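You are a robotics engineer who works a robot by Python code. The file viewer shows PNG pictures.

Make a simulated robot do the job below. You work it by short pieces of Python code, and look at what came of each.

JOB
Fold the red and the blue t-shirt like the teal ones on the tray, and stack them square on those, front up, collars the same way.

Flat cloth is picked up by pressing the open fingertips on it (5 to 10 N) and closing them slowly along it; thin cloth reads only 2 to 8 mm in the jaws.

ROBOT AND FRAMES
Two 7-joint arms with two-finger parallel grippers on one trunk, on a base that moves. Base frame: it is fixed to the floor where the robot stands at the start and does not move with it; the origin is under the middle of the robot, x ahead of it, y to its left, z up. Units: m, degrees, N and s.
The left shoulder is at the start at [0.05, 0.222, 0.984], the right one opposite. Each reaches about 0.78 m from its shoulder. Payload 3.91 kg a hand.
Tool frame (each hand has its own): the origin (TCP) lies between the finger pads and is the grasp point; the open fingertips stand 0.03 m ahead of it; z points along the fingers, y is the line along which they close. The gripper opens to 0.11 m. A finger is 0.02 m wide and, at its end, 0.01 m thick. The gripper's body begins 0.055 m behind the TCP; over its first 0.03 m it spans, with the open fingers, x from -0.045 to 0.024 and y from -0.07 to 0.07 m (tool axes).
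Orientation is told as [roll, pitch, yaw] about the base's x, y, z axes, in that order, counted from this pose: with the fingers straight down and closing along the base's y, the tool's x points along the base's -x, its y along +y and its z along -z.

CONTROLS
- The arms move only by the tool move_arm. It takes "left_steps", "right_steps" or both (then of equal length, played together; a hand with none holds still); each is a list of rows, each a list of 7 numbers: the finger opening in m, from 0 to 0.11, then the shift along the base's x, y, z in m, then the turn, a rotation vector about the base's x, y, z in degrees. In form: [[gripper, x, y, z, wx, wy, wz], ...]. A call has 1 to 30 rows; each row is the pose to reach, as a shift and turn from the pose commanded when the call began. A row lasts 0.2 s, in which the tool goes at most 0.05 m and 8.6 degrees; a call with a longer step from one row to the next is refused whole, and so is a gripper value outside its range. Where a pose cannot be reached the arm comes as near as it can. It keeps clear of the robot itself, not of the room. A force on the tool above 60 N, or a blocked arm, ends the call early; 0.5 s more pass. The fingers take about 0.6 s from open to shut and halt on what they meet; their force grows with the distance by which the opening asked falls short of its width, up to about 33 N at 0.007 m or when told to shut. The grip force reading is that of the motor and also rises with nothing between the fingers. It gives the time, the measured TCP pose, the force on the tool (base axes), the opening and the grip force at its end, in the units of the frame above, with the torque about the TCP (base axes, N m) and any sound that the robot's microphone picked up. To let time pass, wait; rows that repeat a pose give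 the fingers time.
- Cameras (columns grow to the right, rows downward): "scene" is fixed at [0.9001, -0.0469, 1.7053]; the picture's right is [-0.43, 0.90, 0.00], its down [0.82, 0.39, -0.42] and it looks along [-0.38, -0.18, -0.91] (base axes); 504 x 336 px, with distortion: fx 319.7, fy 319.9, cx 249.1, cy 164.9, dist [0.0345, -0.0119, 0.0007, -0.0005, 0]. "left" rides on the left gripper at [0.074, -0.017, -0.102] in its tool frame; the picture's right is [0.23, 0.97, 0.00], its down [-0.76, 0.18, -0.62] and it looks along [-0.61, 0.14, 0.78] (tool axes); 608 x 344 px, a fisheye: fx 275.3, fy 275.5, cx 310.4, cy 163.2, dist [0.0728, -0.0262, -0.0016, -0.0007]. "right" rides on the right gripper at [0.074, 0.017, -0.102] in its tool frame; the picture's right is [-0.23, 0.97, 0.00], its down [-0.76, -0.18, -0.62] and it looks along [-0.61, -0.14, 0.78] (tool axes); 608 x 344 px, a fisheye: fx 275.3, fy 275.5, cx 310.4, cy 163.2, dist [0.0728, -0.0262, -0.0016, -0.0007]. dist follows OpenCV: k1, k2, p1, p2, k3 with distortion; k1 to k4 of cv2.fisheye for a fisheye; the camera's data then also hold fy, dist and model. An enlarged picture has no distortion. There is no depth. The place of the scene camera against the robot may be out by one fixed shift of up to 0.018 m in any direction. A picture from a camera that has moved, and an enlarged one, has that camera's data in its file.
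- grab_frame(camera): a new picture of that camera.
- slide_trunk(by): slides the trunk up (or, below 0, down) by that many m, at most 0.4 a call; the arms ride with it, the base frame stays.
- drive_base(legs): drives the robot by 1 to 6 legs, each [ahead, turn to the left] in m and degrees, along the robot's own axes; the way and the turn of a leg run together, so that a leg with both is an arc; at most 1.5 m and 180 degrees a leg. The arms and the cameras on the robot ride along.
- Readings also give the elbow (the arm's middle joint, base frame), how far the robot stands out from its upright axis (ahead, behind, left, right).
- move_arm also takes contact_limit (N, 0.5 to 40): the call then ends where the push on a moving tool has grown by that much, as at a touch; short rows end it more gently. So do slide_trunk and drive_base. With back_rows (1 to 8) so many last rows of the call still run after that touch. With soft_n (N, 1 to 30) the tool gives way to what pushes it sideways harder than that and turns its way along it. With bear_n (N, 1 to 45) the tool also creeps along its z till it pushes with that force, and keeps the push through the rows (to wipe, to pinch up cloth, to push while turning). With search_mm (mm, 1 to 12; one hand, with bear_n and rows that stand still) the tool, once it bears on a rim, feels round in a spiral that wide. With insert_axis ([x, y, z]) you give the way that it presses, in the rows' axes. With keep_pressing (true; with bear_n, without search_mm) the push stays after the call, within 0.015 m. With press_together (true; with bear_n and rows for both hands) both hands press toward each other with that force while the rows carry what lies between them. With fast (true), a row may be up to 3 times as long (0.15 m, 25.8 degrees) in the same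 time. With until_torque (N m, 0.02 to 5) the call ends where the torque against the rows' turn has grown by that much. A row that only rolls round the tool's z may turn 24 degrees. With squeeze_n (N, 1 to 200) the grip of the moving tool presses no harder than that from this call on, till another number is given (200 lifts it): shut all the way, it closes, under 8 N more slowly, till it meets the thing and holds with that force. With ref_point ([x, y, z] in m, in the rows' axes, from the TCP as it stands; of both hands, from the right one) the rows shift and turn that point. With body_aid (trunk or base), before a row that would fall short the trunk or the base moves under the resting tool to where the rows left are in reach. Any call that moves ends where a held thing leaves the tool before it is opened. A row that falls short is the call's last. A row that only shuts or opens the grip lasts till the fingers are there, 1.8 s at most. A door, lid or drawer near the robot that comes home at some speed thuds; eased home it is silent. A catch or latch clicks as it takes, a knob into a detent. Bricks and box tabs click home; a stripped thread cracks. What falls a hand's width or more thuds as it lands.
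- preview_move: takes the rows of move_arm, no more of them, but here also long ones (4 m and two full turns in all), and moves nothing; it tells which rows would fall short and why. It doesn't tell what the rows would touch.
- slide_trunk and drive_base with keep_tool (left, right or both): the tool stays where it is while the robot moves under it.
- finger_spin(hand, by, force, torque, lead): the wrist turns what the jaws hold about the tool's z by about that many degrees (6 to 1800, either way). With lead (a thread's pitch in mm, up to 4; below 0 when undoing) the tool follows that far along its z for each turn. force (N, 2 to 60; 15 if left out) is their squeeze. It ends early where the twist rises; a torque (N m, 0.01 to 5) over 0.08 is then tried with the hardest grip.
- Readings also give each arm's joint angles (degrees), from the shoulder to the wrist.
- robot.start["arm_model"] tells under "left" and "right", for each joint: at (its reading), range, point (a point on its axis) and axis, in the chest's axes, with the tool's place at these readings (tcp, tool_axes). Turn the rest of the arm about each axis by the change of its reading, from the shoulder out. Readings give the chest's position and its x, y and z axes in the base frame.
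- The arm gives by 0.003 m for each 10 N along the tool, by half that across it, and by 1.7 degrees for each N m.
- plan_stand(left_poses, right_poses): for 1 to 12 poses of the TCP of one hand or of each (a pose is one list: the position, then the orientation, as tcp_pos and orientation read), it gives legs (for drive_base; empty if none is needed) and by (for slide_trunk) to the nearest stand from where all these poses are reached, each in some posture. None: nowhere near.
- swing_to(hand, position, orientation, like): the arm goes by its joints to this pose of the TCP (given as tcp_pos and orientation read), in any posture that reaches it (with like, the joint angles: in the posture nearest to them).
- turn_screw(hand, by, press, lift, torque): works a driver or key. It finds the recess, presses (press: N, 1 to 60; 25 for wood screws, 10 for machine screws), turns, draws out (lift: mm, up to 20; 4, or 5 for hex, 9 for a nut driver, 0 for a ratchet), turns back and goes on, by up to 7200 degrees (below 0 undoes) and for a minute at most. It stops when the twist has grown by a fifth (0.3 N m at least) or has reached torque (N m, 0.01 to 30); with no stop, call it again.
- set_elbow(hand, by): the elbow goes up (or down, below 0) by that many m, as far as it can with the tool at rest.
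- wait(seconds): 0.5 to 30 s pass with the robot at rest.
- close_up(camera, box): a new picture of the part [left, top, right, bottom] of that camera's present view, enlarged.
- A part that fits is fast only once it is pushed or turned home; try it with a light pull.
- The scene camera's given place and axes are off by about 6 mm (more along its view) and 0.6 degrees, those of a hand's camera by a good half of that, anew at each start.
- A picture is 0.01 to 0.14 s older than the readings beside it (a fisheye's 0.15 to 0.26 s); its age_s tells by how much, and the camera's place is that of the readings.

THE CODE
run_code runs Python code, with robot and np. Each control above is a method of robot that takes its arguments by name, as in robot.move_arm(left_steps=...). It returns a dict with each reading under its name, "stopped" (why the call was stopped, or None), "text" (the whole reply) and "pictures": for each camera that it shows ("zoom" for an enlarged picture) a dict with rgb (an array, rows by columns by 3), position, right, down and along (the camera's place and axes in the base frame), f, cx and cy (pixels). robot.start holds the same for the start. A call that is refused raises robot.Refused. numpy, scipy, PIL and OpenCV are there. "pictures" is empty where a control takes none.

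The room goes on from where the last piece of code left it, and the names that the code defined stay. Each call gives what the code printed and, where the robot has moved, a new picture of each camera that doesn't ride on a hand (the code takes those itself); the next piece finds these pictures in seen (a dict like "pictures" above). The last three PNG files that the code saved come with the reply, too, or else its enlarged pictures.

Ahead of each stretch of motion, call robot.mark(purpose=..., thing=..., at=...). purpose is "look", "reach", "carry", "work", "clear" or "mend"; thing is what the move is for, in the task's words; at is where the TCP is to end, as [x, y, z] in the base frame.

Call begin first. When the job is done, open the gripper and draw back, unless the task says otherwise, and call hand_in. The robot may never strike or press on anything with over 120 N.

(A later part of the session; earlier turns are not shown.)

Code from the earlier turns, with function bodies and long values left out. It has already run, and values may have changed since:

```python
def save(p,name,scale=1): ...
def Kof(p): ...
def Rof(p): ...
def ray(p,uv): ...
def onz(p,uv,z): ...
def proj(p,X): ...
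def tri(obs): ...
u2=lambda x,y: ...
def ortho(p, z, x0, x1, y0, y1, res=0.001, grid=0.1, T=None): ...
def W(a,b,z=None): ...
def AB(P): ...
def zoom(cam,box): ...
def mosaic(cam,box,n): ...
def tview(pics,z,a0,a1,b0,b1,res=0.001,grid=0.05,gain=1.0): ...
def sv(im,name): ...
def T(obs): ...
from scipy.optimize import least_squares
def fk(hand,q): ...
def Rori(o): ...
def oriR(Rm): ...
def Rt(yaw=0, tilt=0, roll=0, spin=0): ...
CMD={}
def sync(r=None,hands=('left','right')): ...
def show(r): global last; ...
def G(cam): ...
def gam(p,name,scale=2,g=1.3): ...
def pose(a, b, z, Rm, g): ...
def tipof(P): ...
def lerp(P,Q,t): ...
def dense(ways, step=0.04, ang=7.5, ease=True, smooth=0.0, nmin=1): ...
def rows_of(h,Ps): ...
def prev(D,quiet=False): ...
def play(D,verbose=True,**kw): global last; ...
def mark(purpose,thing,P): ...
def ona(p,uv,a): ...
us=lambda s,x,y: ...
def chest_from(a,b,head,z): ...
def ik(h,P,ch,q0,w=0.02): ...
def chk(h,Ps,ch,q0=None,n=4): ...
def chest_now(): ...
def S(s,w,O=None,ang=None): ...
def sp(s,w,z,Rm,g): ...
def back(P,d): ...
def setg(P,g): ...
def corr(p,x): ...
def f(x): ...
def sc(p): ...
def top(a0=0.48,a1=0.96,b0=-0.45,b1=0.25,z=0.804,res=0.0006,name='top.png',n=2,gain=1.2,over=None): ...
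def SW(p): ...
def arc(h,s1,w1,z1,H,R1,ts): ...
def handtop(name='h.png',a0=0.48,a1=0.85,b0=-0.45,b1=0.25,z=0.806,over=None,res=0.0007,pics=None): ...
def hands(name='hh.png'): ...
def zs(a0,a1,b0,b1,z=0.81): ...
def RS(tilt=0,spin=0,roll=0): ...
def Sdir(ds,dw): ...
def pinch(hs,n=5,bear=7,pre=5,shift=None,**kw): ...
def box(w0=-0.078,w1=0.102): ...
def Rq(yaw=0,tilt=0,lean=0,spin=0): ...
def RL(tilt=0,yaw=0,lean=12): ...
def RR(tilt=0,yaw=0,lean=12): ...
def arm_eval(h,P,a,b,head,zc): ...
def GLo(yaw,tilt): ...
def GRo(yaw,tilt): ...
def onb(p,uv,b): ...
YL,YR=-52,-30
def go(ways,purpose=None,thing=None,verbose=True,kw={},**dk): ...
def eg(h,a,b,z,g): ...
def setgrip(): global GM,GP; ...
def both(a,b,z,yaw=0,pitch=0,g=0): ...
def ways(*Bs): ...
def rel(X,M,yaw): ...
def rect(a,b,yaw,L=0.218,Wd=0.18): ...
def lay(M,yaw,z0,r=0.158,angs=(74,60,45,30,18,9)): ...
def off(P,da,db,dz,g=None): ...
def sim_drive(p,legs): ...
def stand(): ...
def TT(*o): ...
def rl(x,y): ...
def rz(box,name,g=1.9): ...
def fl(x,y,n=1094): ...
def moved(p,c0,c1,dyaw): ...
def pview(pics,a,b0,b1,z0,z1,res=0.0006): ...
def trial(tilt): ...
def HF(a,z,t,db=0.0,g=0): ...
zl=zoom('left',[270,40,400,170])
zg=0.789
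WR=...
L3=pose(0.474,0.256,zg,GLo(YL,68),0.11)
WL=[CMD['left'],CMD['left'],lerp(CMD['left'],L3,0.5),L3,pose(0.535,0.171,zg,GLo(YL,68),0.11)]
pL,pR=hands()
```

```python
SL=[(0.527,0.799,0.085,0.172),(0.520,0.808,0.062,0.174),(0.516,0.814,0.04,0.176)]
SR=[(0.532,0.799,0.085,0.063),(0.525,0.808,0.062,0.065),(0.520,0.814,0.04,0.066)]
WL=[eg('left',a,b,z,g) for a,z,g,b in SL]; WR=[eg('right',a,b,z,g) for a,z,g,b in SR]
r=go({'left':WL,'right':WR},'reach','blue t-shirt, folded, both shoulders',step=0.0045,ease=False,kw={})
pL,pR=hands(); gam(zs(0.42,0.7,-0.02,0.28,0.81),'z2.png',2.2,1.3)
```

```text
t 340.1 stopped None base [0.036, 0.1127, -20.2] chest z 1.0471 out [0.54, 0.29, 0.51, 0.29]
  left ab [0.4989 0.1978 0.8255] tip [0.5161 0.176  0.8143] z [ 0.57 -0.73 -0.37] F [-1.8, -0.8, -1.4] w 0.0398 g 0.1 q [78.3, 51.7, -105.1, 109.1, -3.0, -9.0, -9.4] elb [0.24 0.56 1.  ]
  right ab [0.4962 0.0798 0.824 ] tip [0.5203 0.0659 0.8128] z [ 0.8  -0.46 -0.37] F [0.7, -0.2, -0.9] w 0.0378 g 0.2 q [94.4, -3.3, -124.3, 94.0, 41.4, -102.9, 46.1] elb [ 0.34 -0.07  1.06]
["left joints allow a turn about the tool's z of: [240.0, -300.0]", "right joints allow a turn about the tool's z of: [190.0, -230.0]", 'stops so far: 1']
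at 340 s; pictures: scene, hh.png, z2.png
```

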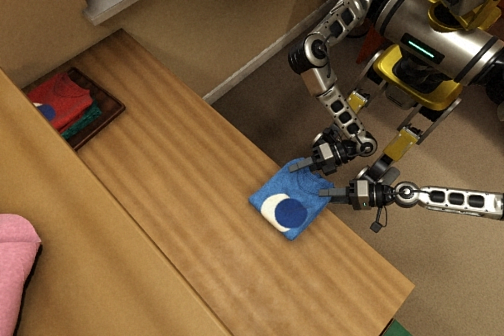

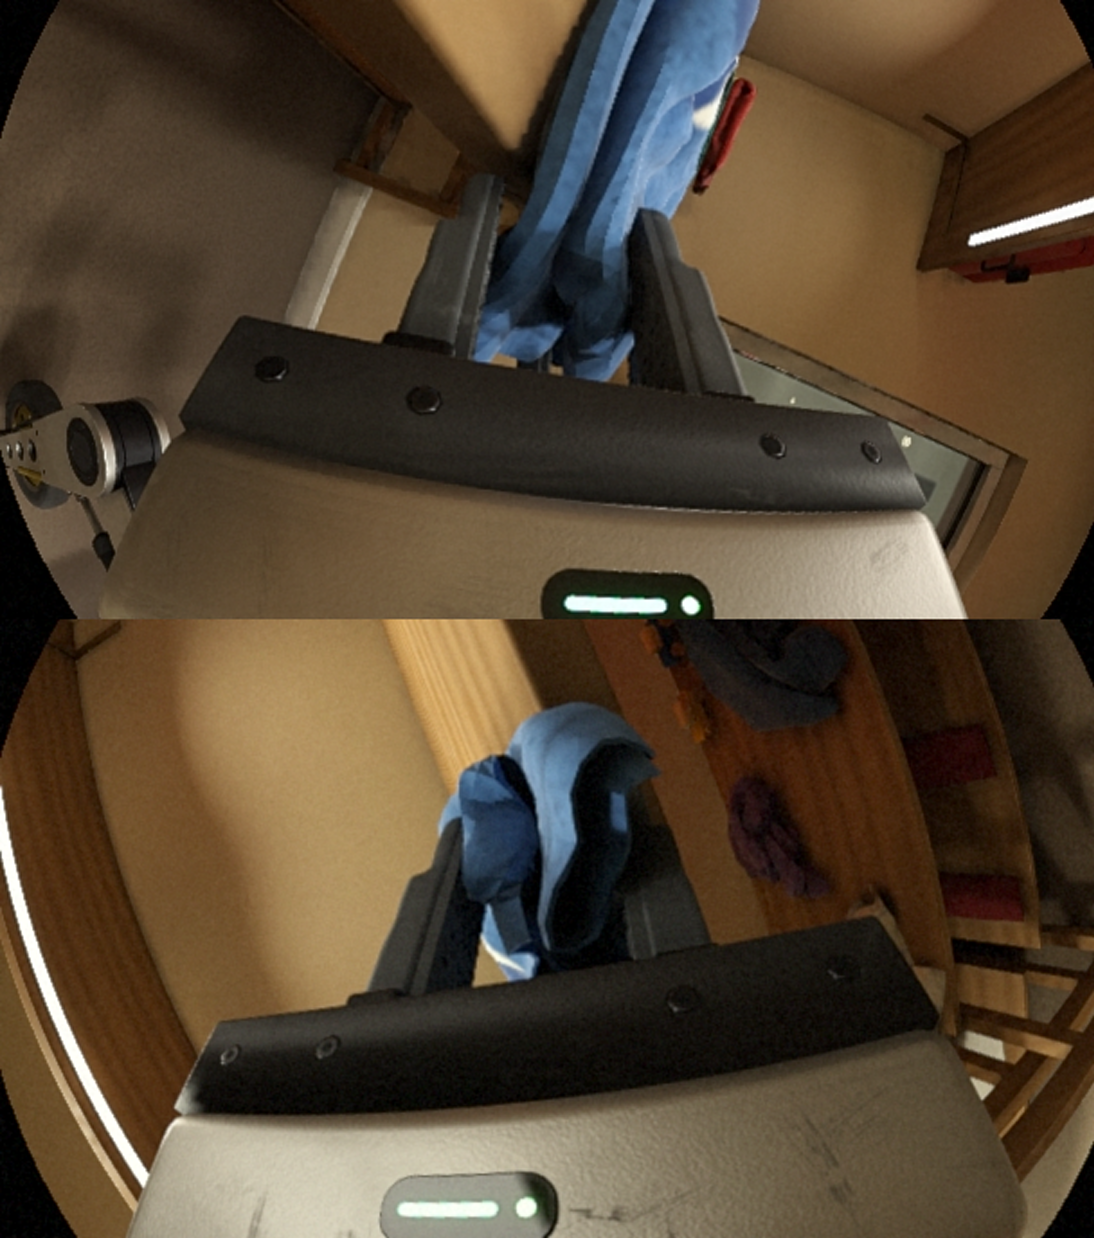

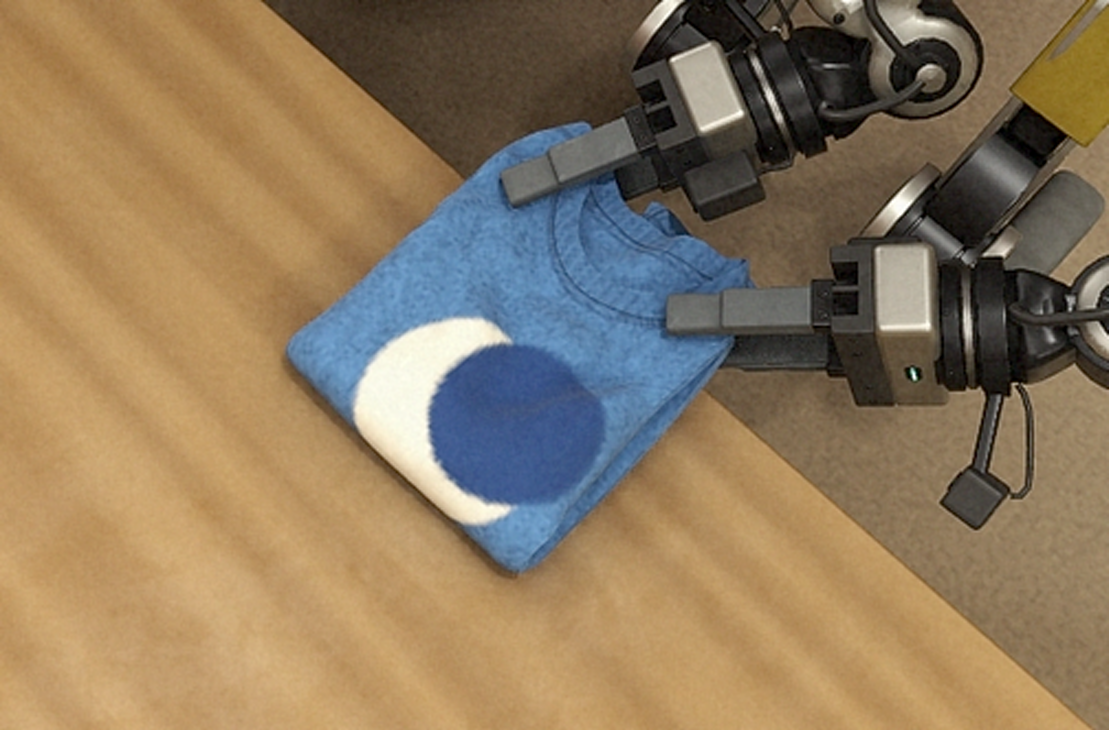

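```python
D={'left':[eg('left',0.515,0.176,0.815,g) for g in (0.026,0.012,0,0)],'right':[eg('right',0.519,0.066,0.815,g) for g in (0.026,0.012,0,0)]}
r=play(D)
if min(r['left_width'],r['right_width'])>0.005:
    setgrip(); print(AB(GM))
    r=go(ways(both(0.54,0.121,0.88),both(0.61,0.119,0.985,8),both(0.655,0.112,1.065,23),both(0.665,0.105,1.095,39.4)),'carry','blue t-shirt, folded',step=0.035,ang=6,smooth=0.8)
    pL,pR=hands(); zz=zs(0.52,0.85,-0.05,0.27,1.0); gam(zz,'z2.png',2.2,1.3)
def f(x): 
    q=sim_drive(stand(),[[0.06,x[0]],[x[1],x[2]]]); return (q-np.array([0.347,-0.160,-33]))*[1,1,0.01]
s=least_squares(f,[-42,0.4,9.6],diff_step=0.03); print(s.x,sim_drive(stand(),[[0.06,s.x[0]],[s.x[1],s.x[2]]]))
```

```text
t 341.8 stopped None base [0.036, 0.1127, -20.2] chest z 1.047 out [0.53, 0.29, 0.51, 0.29]
  left ab [0.4977 0.1978 0.8265] tip [0.5149 0.1759 0.8153] z [ 0.57 -0.73 -0.37] F [-1.6, -2.0, -1.3] w 0.0078 g 23.5 q [78.4, 51.9, -105.2, 109.4, -2.9, -9.1, -9.4] elb [0.24 0.56 1.  ]
  right ab [0.4957 0.0805 0.8252] tip [0.5198 0.0666 0.814 ] z [ 0.8  -0.46 -0.37] F [0.8, 0.3, -0.2] w 0.0082 g 24.4 q [94.4, -3.4, -124.1, 94.0, 41.5, -103.2, 46.1] elb [ 0.34 -0.07  1.06]
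["left joints allow a turn about the tool's z of: [240.0, -300.0]", "right joints allow a turn about the tool's z of: [190.0, -230.0]", 'stops so far: 1']
[0.517 0.121 0.815]
t 344.9 stopped None base [0.036, 0.1127, -20.2] chest z 1.0461 out [0.71, 0.29, 0.36, 0.37]
  left ab [0.6011 0.1521 1.1064] tip [0.6283 0.1461 1.0953] z [ 0.91 -0.2  -0.37] F [-0.4, -0.7, -1.3] w 0.0078 g 23.0 q [137.4, 16.2, -128.3, 94.0, 59.1, -39.4, 1.8] elb [0.26 0.41 1.25]
  right ab [0.6743 0.0591 1.1049] tip [0.7017 0.0636 1.0935] z [ 0.91  0.15 -0.38] F [-1.9, 1.4, -1.8] w 0.0082 g 23.5 q [117.1, 19.1, -107.8, 74.8, 57.7, -46.0, -22.1] elb [ 0.31 -0.18  1.17]
["left joints allow a turn about the tool's z of: [190.0, -260.0]", "right joints allow a turn about the tool's z of: [260.0, -170.0]", 'stops so far: 1']
[-47.38928855   0.39216461  15.02911749] [  0.347  -0.16  -33.   ]
at 346 s; pictures: scene, hh.png, z2.png
```

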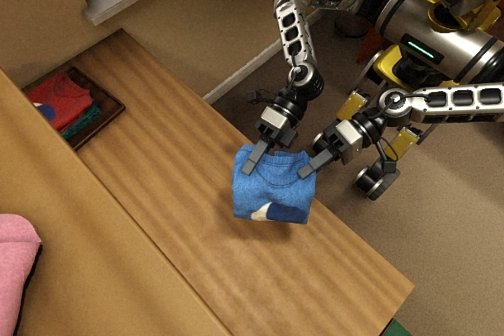

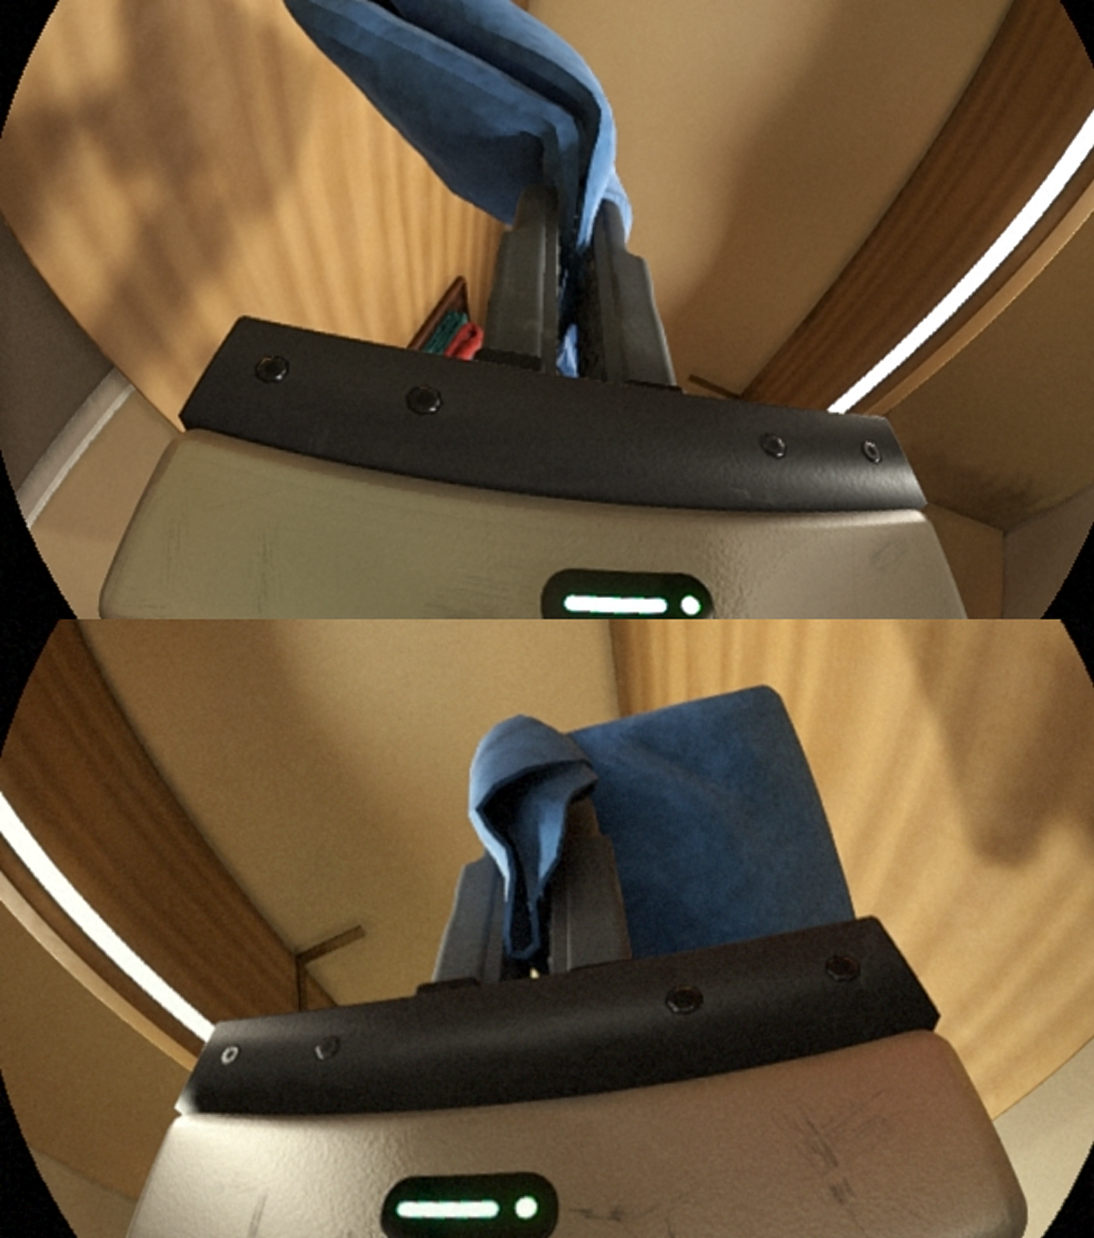

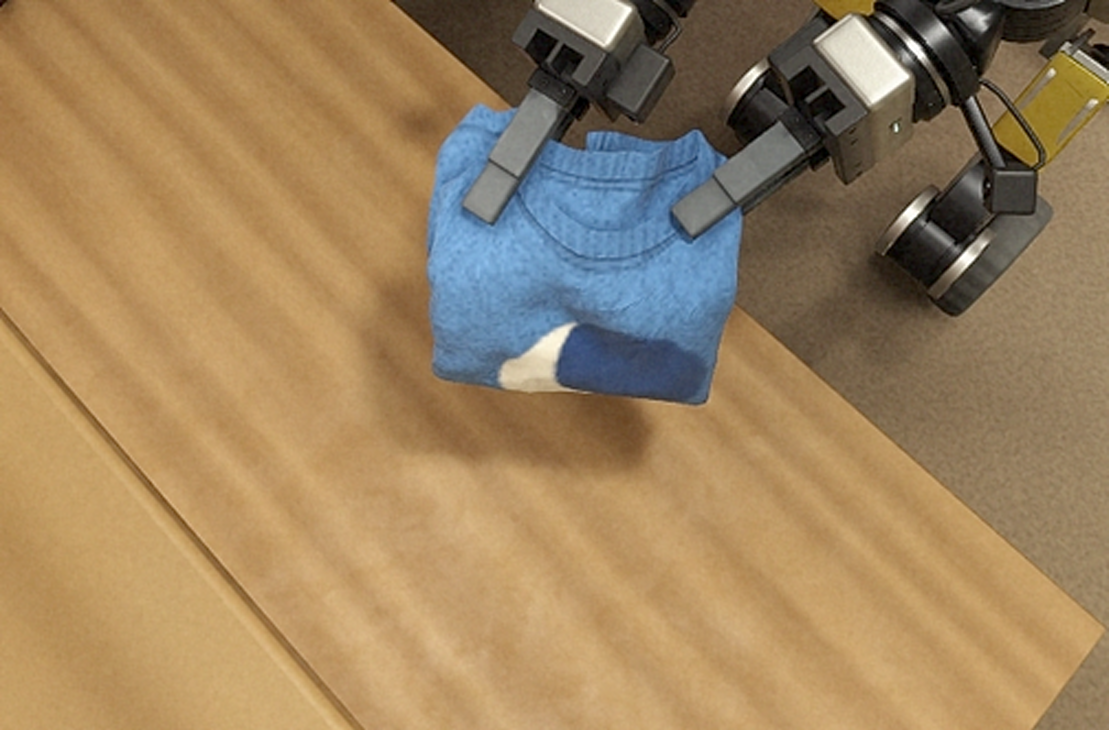

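```python
M0=(0.665,0.105,1.095)
X,e=T([(zz,us(2.2,437,378)),(pR,us(1.8,768,686-619))]); print(X,e,rel(X,M0,39.4))
X,e=T([(zz,us(2.2,707,403)),(pL,us(1.8,288,5))]); print(X,e,rel(X,M0,39.4))
robot.mark(purpose='carry',thing='blue t-shirt, folded, to the tray',at=[float(v) for v in W(0.90,-0.59,1.105)])
r=robot.drive_base(legs=[[0.06,-47.4],[0.388,15.0]]); show(r); sync(r); print(stand())
pL,pR=hands(); zz=zs(0.7,0.95,-0.8,-0.4,0.95); gam(zz,'z2.png',2.2,1.4)
handtop(a0=0.72,a1=1.08,b0=-0.78,b1=-0.40,pics=(pL,pR),z=0.86,res=0.0007,over=rect(0.791,-0.606,6))
```

```text
[0.757 0.072 0.954] [0.0042, 0.0042] [ 0.05  -0.084 -0.141]
[0.646 0.197 0.971] [0.0126, 0.0126] [ 0.044  0.083 -0.124]
t 350.4 stopped None base [0.279, -0.2631, -51.7] chest z 1.0458 out [0.71, 0.29, 0.36, 0.37]
  left ab [ 0.8815 -0.4471  1.1057] tip [ 0.9013 -0.4667  1.0946] z [ 0.66 -0.65 -0.37] F [-1.2, -2.0, -1.9] w 0.0078 g 23.9 q [137.3, 16.3, -128.1, 94.0, 59.0, -39.5, 1.7] elb [ 0.73 -0.05  1.25]
  right ab [ 0.8943 -0.5644  1.1046] tip [ 0.9198 -0.5752  1.0932] z [ 0.85 -0.36 -0.38] F [-1.3, -0.8, -1.1] w 0.0082 g 24.1 q [117.1, 19.0, -107.7, 74.7, 57.6, -46.2, -22.1] elb [ 0.45 -0.57  1.17]
(np.float64(0.350983554961283), np.float64(-0.1545093982472913), np.float64(-32.14))
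at 352 s; pictures: scene, hh.png, z2.png, h.png
```

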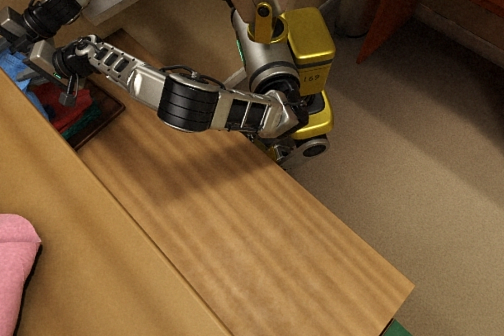

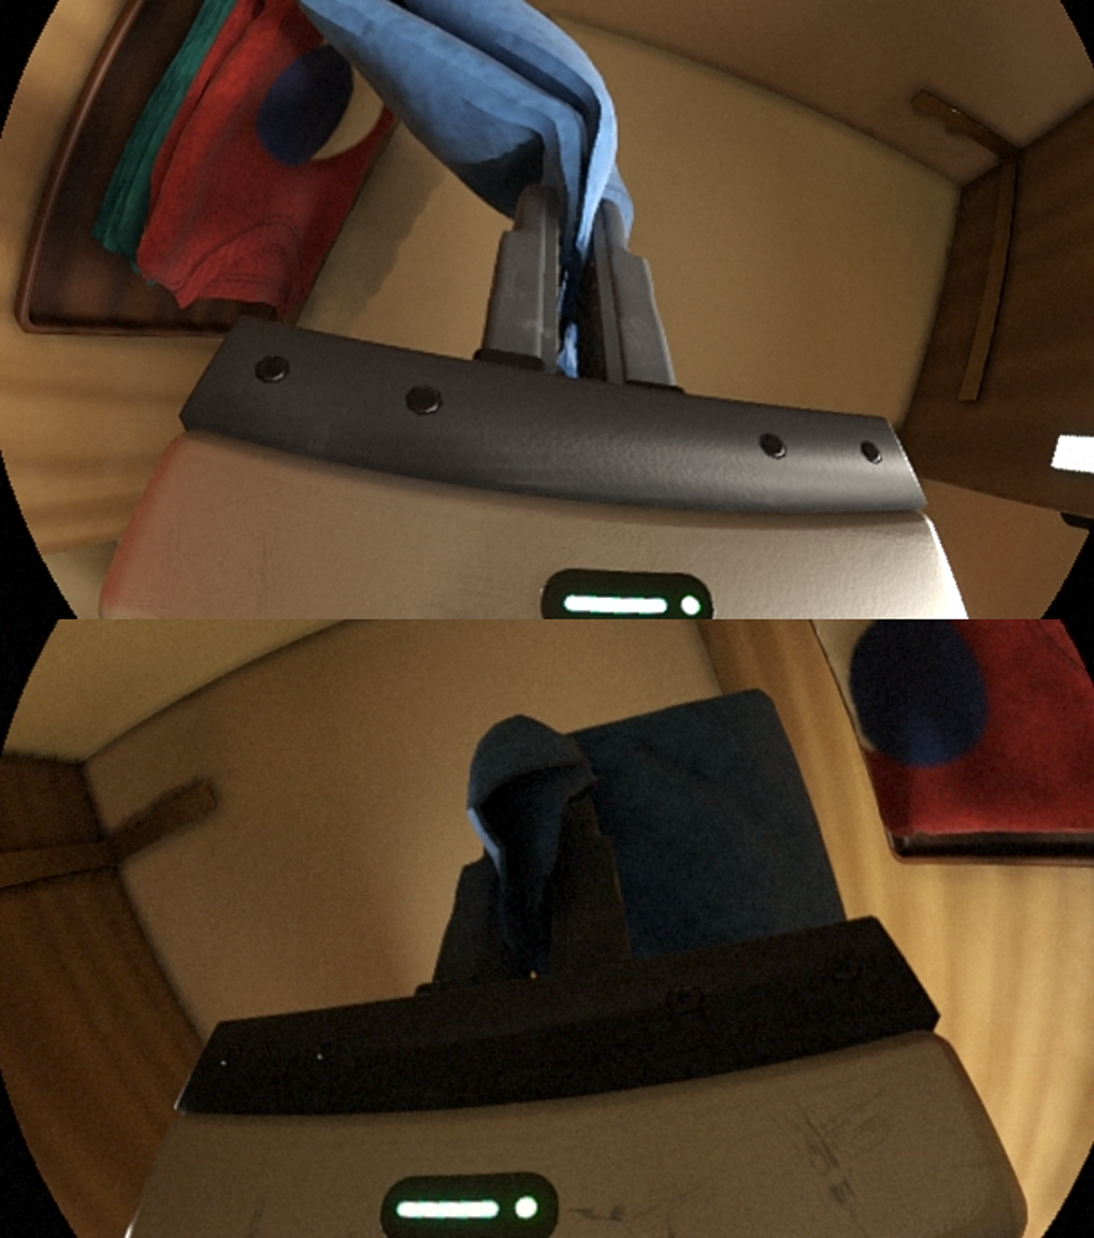

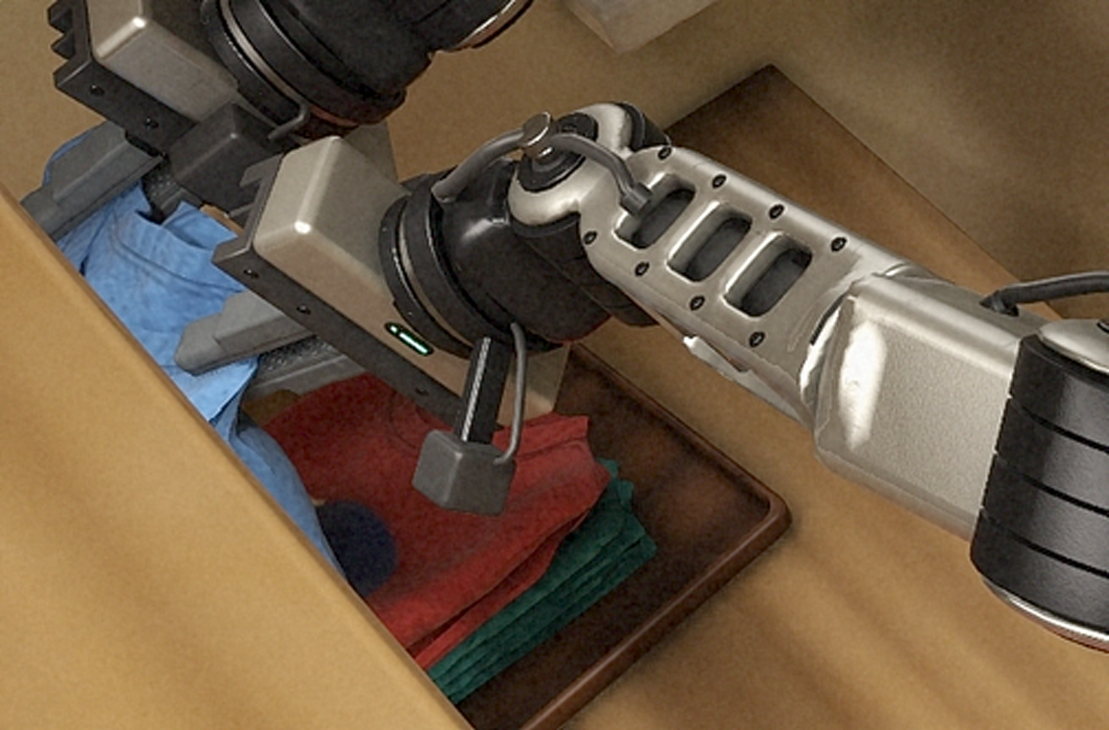

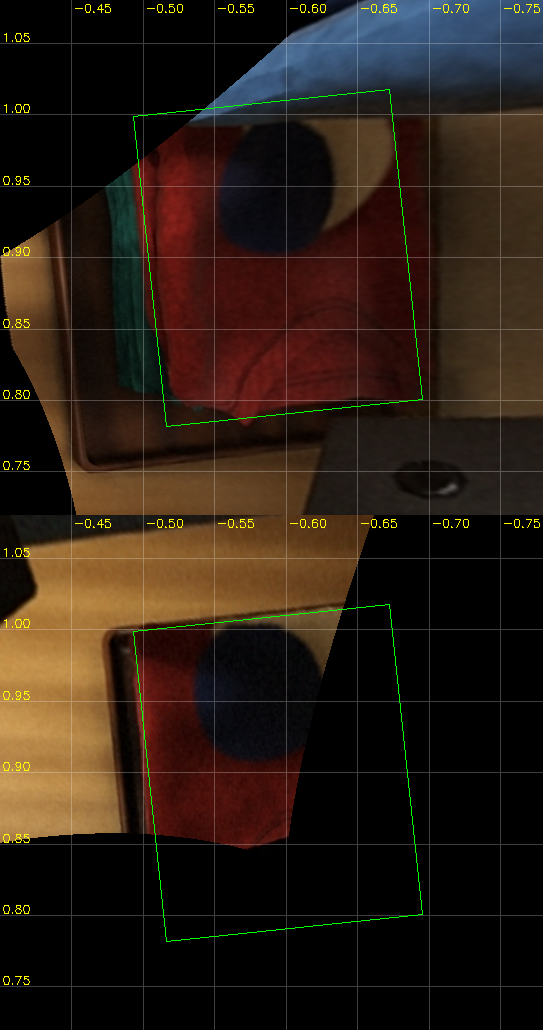

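```python
print('circle near edge',T([(pL,us(1.8,292,163)),(pR,us(1.8,986,692-619))]))
print('circle left edge',T([(pL,us(1.8,258,120)),(pR,us(1.8,920,766-619))]))
print('circle mid',T([(pL,us(1.8,306,105)),(pR,us(1.8,918,690-619))]))
print(rel((tipof(CMD['right'])+tipof(CMD['left']))/2,(0,0,0),0), np.degrees(np.arctan2(*( (tipof(CMD['left'])-tipof(CMD['right']))[:2]*[-1,1]))))
Bs=lay((0.847,-0.604),6.5,0.868,r=0.149)
pre=both(0.951,-0.592,1.04,6.5)
print([((tipof(B['right'])+tipof(B['left']))/2).round(3) for B in Bs])
D=dense(ways(pre,*Bs,both(0.845,-0.603,0.893,6.5)),step=0.025,smooth=0.5); prev(D)
ch=chest_now(); chk('right',[B['right'] for B in [pre]+Bs],ch); chk('left',[B['left'] for B in [pre]+Bs],ch)
```

```text
circle near edge (array([ 0.898, -0.576,  0.888]), [0.0042, 0.0042])
circle left edge (array([ 0.922, -0.54 ,  0.894]), [0.0143, 0.0143])
circle mid (array([ 0.944, -0.581,  0.871]), [0.0004, 0.0004])
[ 0.911 -0.521  1.094] 9.68689391580621
[array([ 0.953, -0.594,  1.011]), array([ 0.919, -0.597,  0.997]), array([ 0.889, -0.6  ,  0.973]), array([ 0.865, -0.602,  0.942]), array([ 0.852, -0.603,  0.914]), array([ 0.847, -0.604,  0.891])]
13 rows: every row is in reach
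  right [ 0.959 -0.646  1.04 ] err 0.0mm 0.0deg [ 107.   15. -109.   56.   60.  -34.  -32.] elb [ 0.48 -0.57  1.13] wr [ 0.77 -0.57  1.12]
  right [ 0.961 -0.648  1.011] err 0.0mm 0.0deg [ 105.   16. -110.   56.   55.  -32.  -27.] elb [ 0.49 -0.57  1.11] wr [ 0.77 -0.57  1.09]
  right [ 0.928 -0.651  0.997] err 0.0mm 0.0deg [ 105.   24. -110.   69.   46.  -35.  -19.] elb [ 0.46 -0.6   1.11] wr [ 0.74 -0.57  1.08]
  right [ 0.897 -0.654  0.973] err 0.0mm 0.0deg [ 103.   30. -110.   79.   37.  -37.  -13.] elb [ 0.43 -0.62  1.1 ] wr [ 0.71 -0.57  1.06]
  right [ 0.873 -0.657  0.942] err 0.0mm 0.0deg [ 100.   35. -109.   85.   29.  -39.   -7.] elb [ 0.41 -0.63  1.08] wr [ 0.69 -0.58  1.02]
  right [ 0.861 -0.658  0.914] err 0.0mm 0.0deg [  96.   37. -109.   88.   23.  -39.   -4.] elb [ 0.4  -0.64  1.07] wr [ 0.67 -0.58  1.  ]
  right [ 0.855 -0.658  0.891] err 0.0mm 0.0deg [  93.   38. -108.   88.   18.  -39.   -1.] elb [ 0.4  -0.64  1.05] wr [ 0.67 -0.58  0.97]
  left [ 0.943 -0.538  1.04 ] err 0.0mm 0.0deg [ 123.    5. -129.   72.   58.  -33.   -1.] elb [ 0.74 -0.12  1.2 ] wr [ 0.8  -0.39  1.12]
  left [ 0.944 -0.539  1.011] err 0.0mm 0.0deg [ 120.    5. -129.   73.   51.  -33.    4.] elb [ 0.75 -0.12  1.18] wr [ 0.8  -0.39  1.09]
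  left [ 0.911 -0.543  0.997] err 0.0mm 0.0deg [ 120.    4. -128.   79.   46.  -39.   11.] elb [ 0.74 -0.13  1.18] wr [ 0.77 -0.4   1.08]
  left [ 0.88  -0.546  0.973] err 0.0mm 0.0deg [ 118.    3. -127.   83.   41.  -44.   17.] elb [ 0.74 -0.14  1.18] wr [ 0.74 -0.4   1.06]
  left [ 0.857 -0.548  0.942] err 0.0mm 0.0deg [ 115.    1. -127.   86.   36.  -49.   22.] elb [ 0.74 -0.15  1.16] wr [ 0.71 -0.4   1.02]
  left [ 0.844 -0.549  0.914] err 0.0mm 0.0deg [ 112.   -1. -127.   87.   32.  -52.   26.] elb [ 0.74 -0.16  1.15] wr [ 0.7 -0.4  1. ]
  left [ 0.839 -0.55   0.891] err 0.0mm 0.0deg [ 109.   -2. -128.   86.   29.  -53.   28.] elb [ 0.74 -0.17  1.13] wr [ 0.7  -0.4   0.97]
at 352 s; pictures: scene
```

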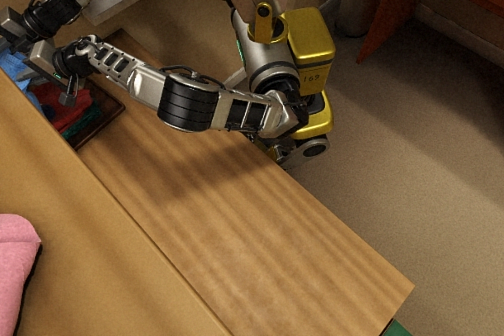

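```python
r=go(ways(pre,*Bs[:4]),'carry','blue t-shirt, onto the stack',step=0.022,smooth=0.4)
pL,pR=hands(); zz=zs(0.7,0.95,-0.8,-0.4,0.89); gam(zz,'z2.png',2.2,1.4)
```

```text
t 354.7 stopped None base [0.2793, -0.2635, -51.7] chest z 1.0458 out [0.71, 0.29, 0.29, 0.45]
  left ab [ 0.8377 -0.5283  0.9534] tip [ 0.8573 -0.5481  0.9423] z [ 0.65 -0.66 -0.37] F [-1.5, -0.2, -0.3] w 0.0078 g 23.2 q [111.2, 3.4, -121.4, 86.1, 34.1, -52.4, 17.0] elb [ 0.75 -0.14  1.14]
  right ab [ 0.848  -0.6452  0.9533] tip [ 0.8736 -0.6563  0.9422] z [ 0.85 -0.37 -0.37] F [-0.1, -1.1, -2.4] w 0.0082 g 23.6 q [100.3, 34.5, -109.8, 85.4, 28.5, -38.4, -6.4] elb [ 0.41 -0.63  1.08]
["left joints allow a turn about the tool's z of: [210.0, -240.0]", "right joints allow a turn about the tool's z of: [280.0, -200.0]", 'stops so far: 1']
at 355 s; pictures: scene, hh.png, z2.png
```

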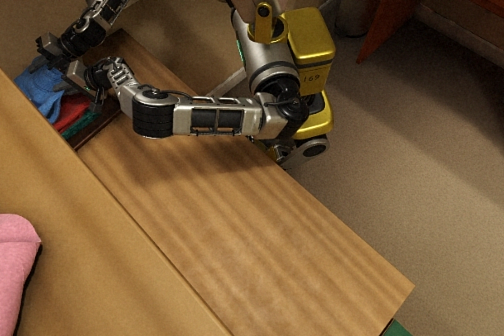

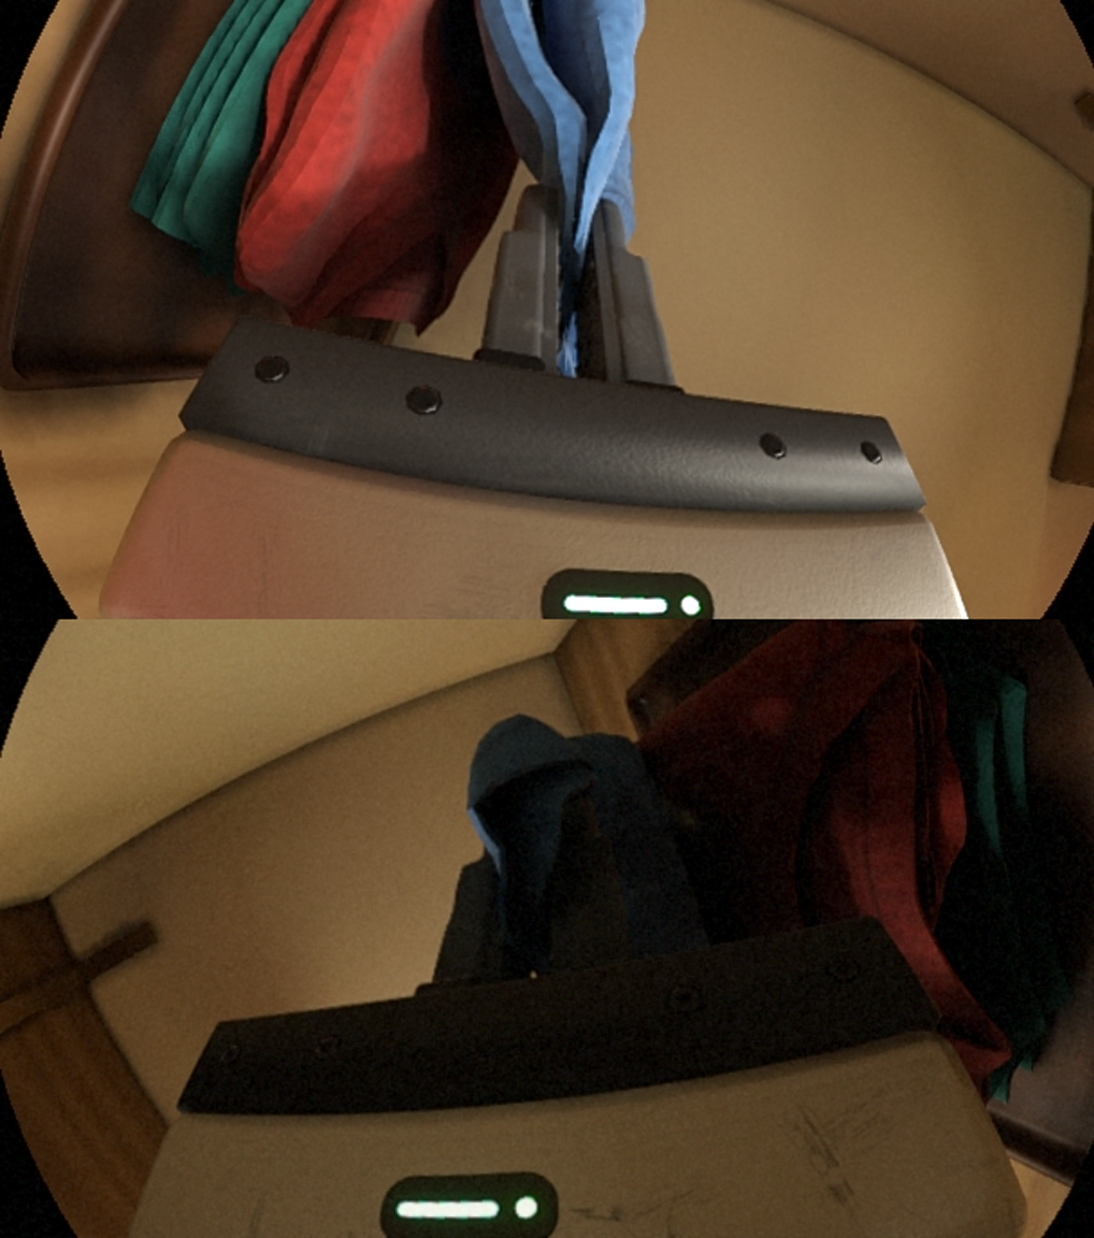

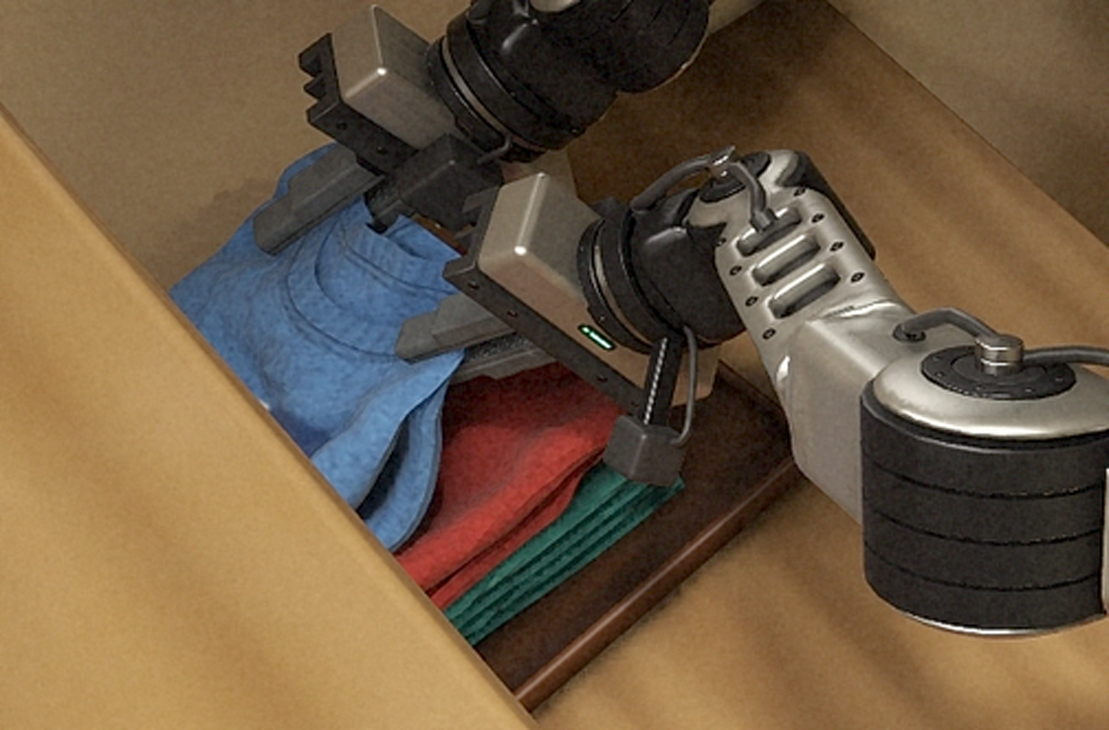

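```python
r=go(ways(Bs[4],both(0.845,-0.603,0.892,6.5)),'carry','blue t-shirt, onto the stack',step=0.02)
pL,pR=hands(); zz=zs(0.7,0.95,-0.8,-0.4,0.88); gam(zz,'z2.png',2.2,1.5)
_=top(a0=0.70,a1=0.96,b0=-0.80,b1=-0.42,z=0.89,res=0.0004,n=1,gain=1.5,over=rect(0.791,-0.606,6))
```

```text
t 356.2 stopped None base [0.2793, -0.2635, -51.7] chest z 1.0453 out [0.7, 0.29, 0.29, 0.46]
  left ab [ 0.8176 -0.5289  0.9035] tip [ 0.8371 -0.5487  0.8924] z [ 0.65 -0.66 -0.37] F [-2.2, -1.1, -0.4] w 0.0078 g 23.0 q [105.7, 0.8, -123.3, 86.9, 27.4, -56.3, 23.1] elb [ 0.75 -0.16  1.12]
  right ab [ 0.8281 -0.6464  0.9036] tip [ 0.8537 -0.6574  0.8925] z [ 0.85 -0.37 -0.37] F [0.1, 0.9, -1.6] w 0.0082 g 23.8 q [93.2, 37.9, -108.2, 89.0, 17.6, -39.3, -0.7] elb [ 0.4  -0.64  1.05]
["left joints allow a turn about the tool's z of: [220.0, -240.0]", "right joints allow a turn about the tool's z of: [280.0, -210.0]", 'stops so far: 1']
at 357 s; pictures: scene, hh.png, z2.png, top.png
```

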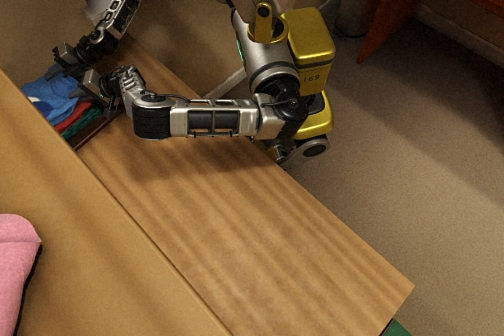

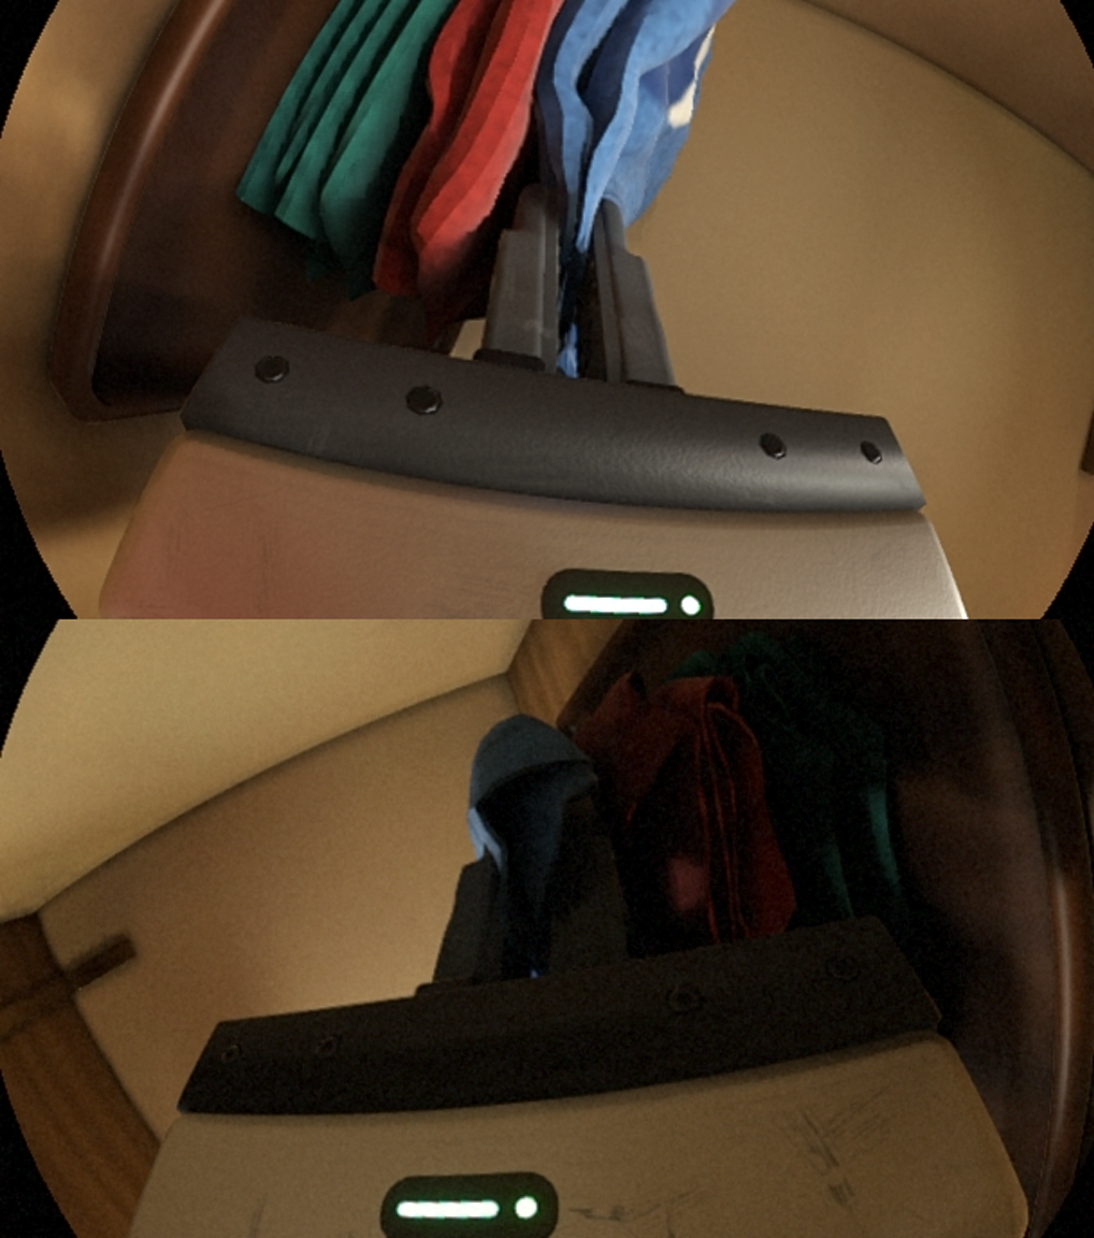

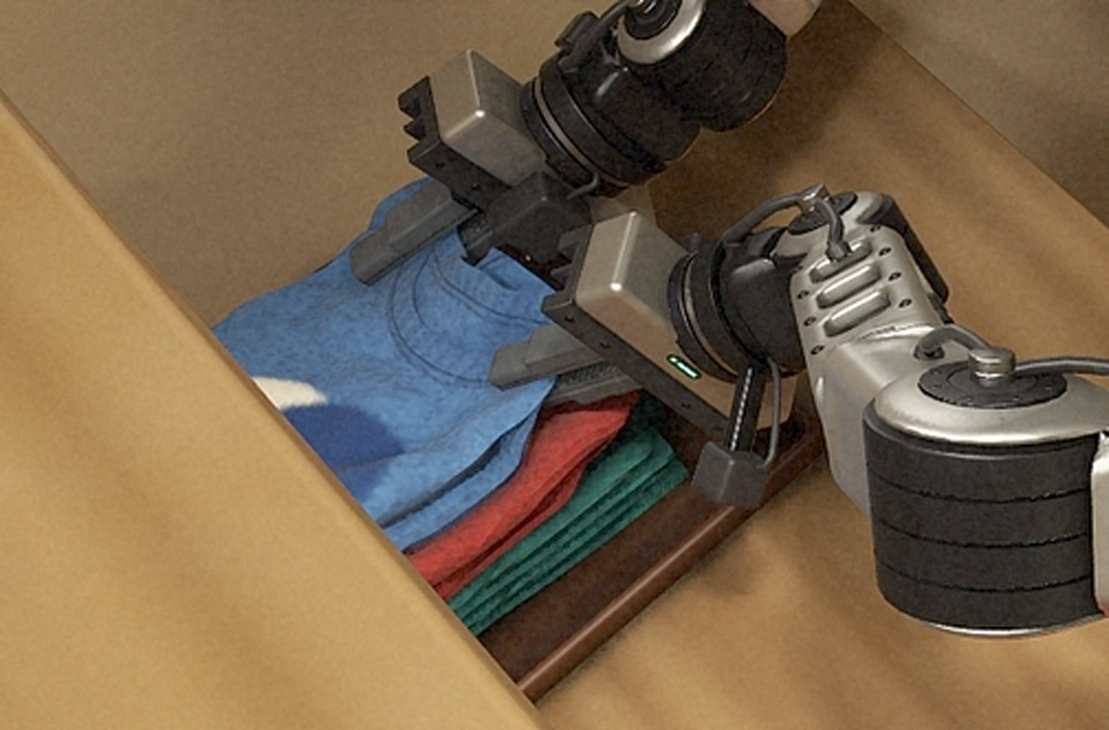

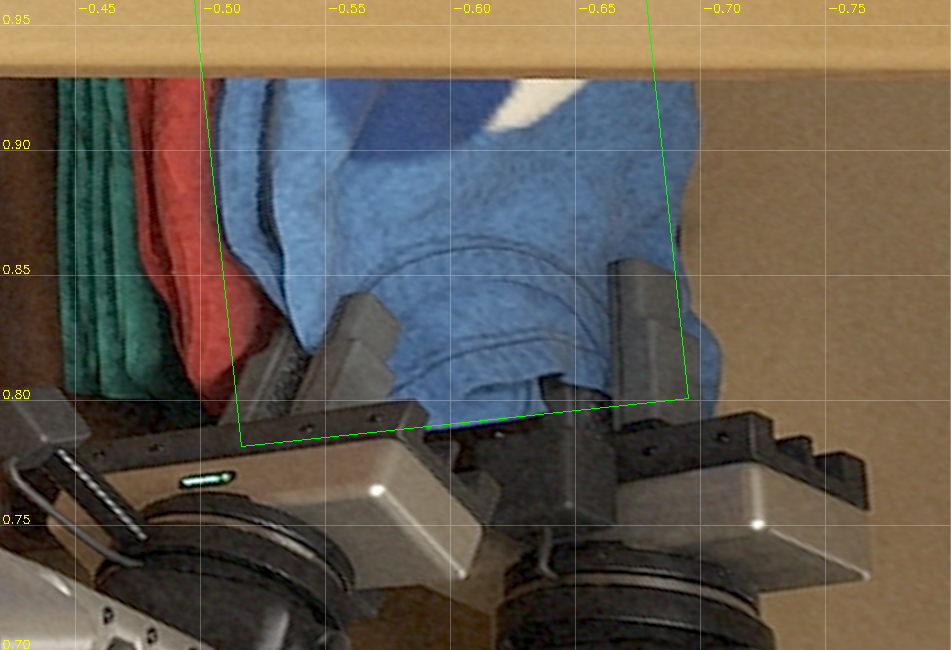

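```python
B=both(0.841,-0.601,0.892,6.5)
D={h:[B[h],setg(B[h],0.024)] for h in B}; r=play(D,verbose=False)
Wy={'left':[off(CMD['left'],-0.035,0.022,0.0),off(CMD['left'],-0.068,0.048,0.006),off(CMD['left'],-0.088,0.09,0.07)],
    'right':[off(CMD['right'],-0.04,0.005,0.0),off(CMD['right'],-0.08,0.016,0.006),off(CMD['right'],-0.095,0.06,0.07)]}
r=go(Wy,'clear','blue t-shirt, on the stack',step=0.022,smooth=0.4)
pL,pR=hands(); zz=zs(0.7,0.95,-0.8,-0.4,0.88); gam(zz,'z2.png',2.2,1.5)
handtop(a0=0.72,a1=1.08,b0=-0.78,b1=-0.40,pics=(pL,pR),z=0.89,res=0.0007,over=rect(0.791,-0.606,6))
```

```text
["left joints allow a turn about the tool's z of: [220.0, -240.0]", "right joints allow a turn about the tool's z of: [280.0, -210.0]", 'stops so far: 1']
t 360.4 stopped None base [0.2793, -0.2635, -51.7] chest z 1.0449 out [0.58, 0.29, 0.32, 0.51]
  left ab [ 0.7249 -0.4372  0.9737] tip [ 0.7445 -0.457   0.9625] z [ 0.65 -0.66 -0.37] F [-0.3, -0.5, -0.1] w 0.0238 g 0.1 q [119.7, 8.9, -115.4, 119.5, 35.9, -75.8, 27.3] elb [ 0.75 -0.11  1.18]
  right ab [ 0.7284 -0.5847  0.9734] tip [ 0.754  -0.5957  0.9623] z [ 0.85 -0.37 -0.37] F [-0.6, 0.6, -2.8] w 0.0242 g 0.1 q [104.2, 52.2, -106.8, 121.0, 24.7, -57.1, -3.0] elb [ 0.32 -0.66  1.09]
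["left joints allow a turn about the tool's z of: [240.0, -240.0]", "right joints allow a turn about the tool's z of: [280.0, -200.0]", 'stops so far: 1']
at 360 s; pictures: scene, hh.png, z2.png, h.png
```

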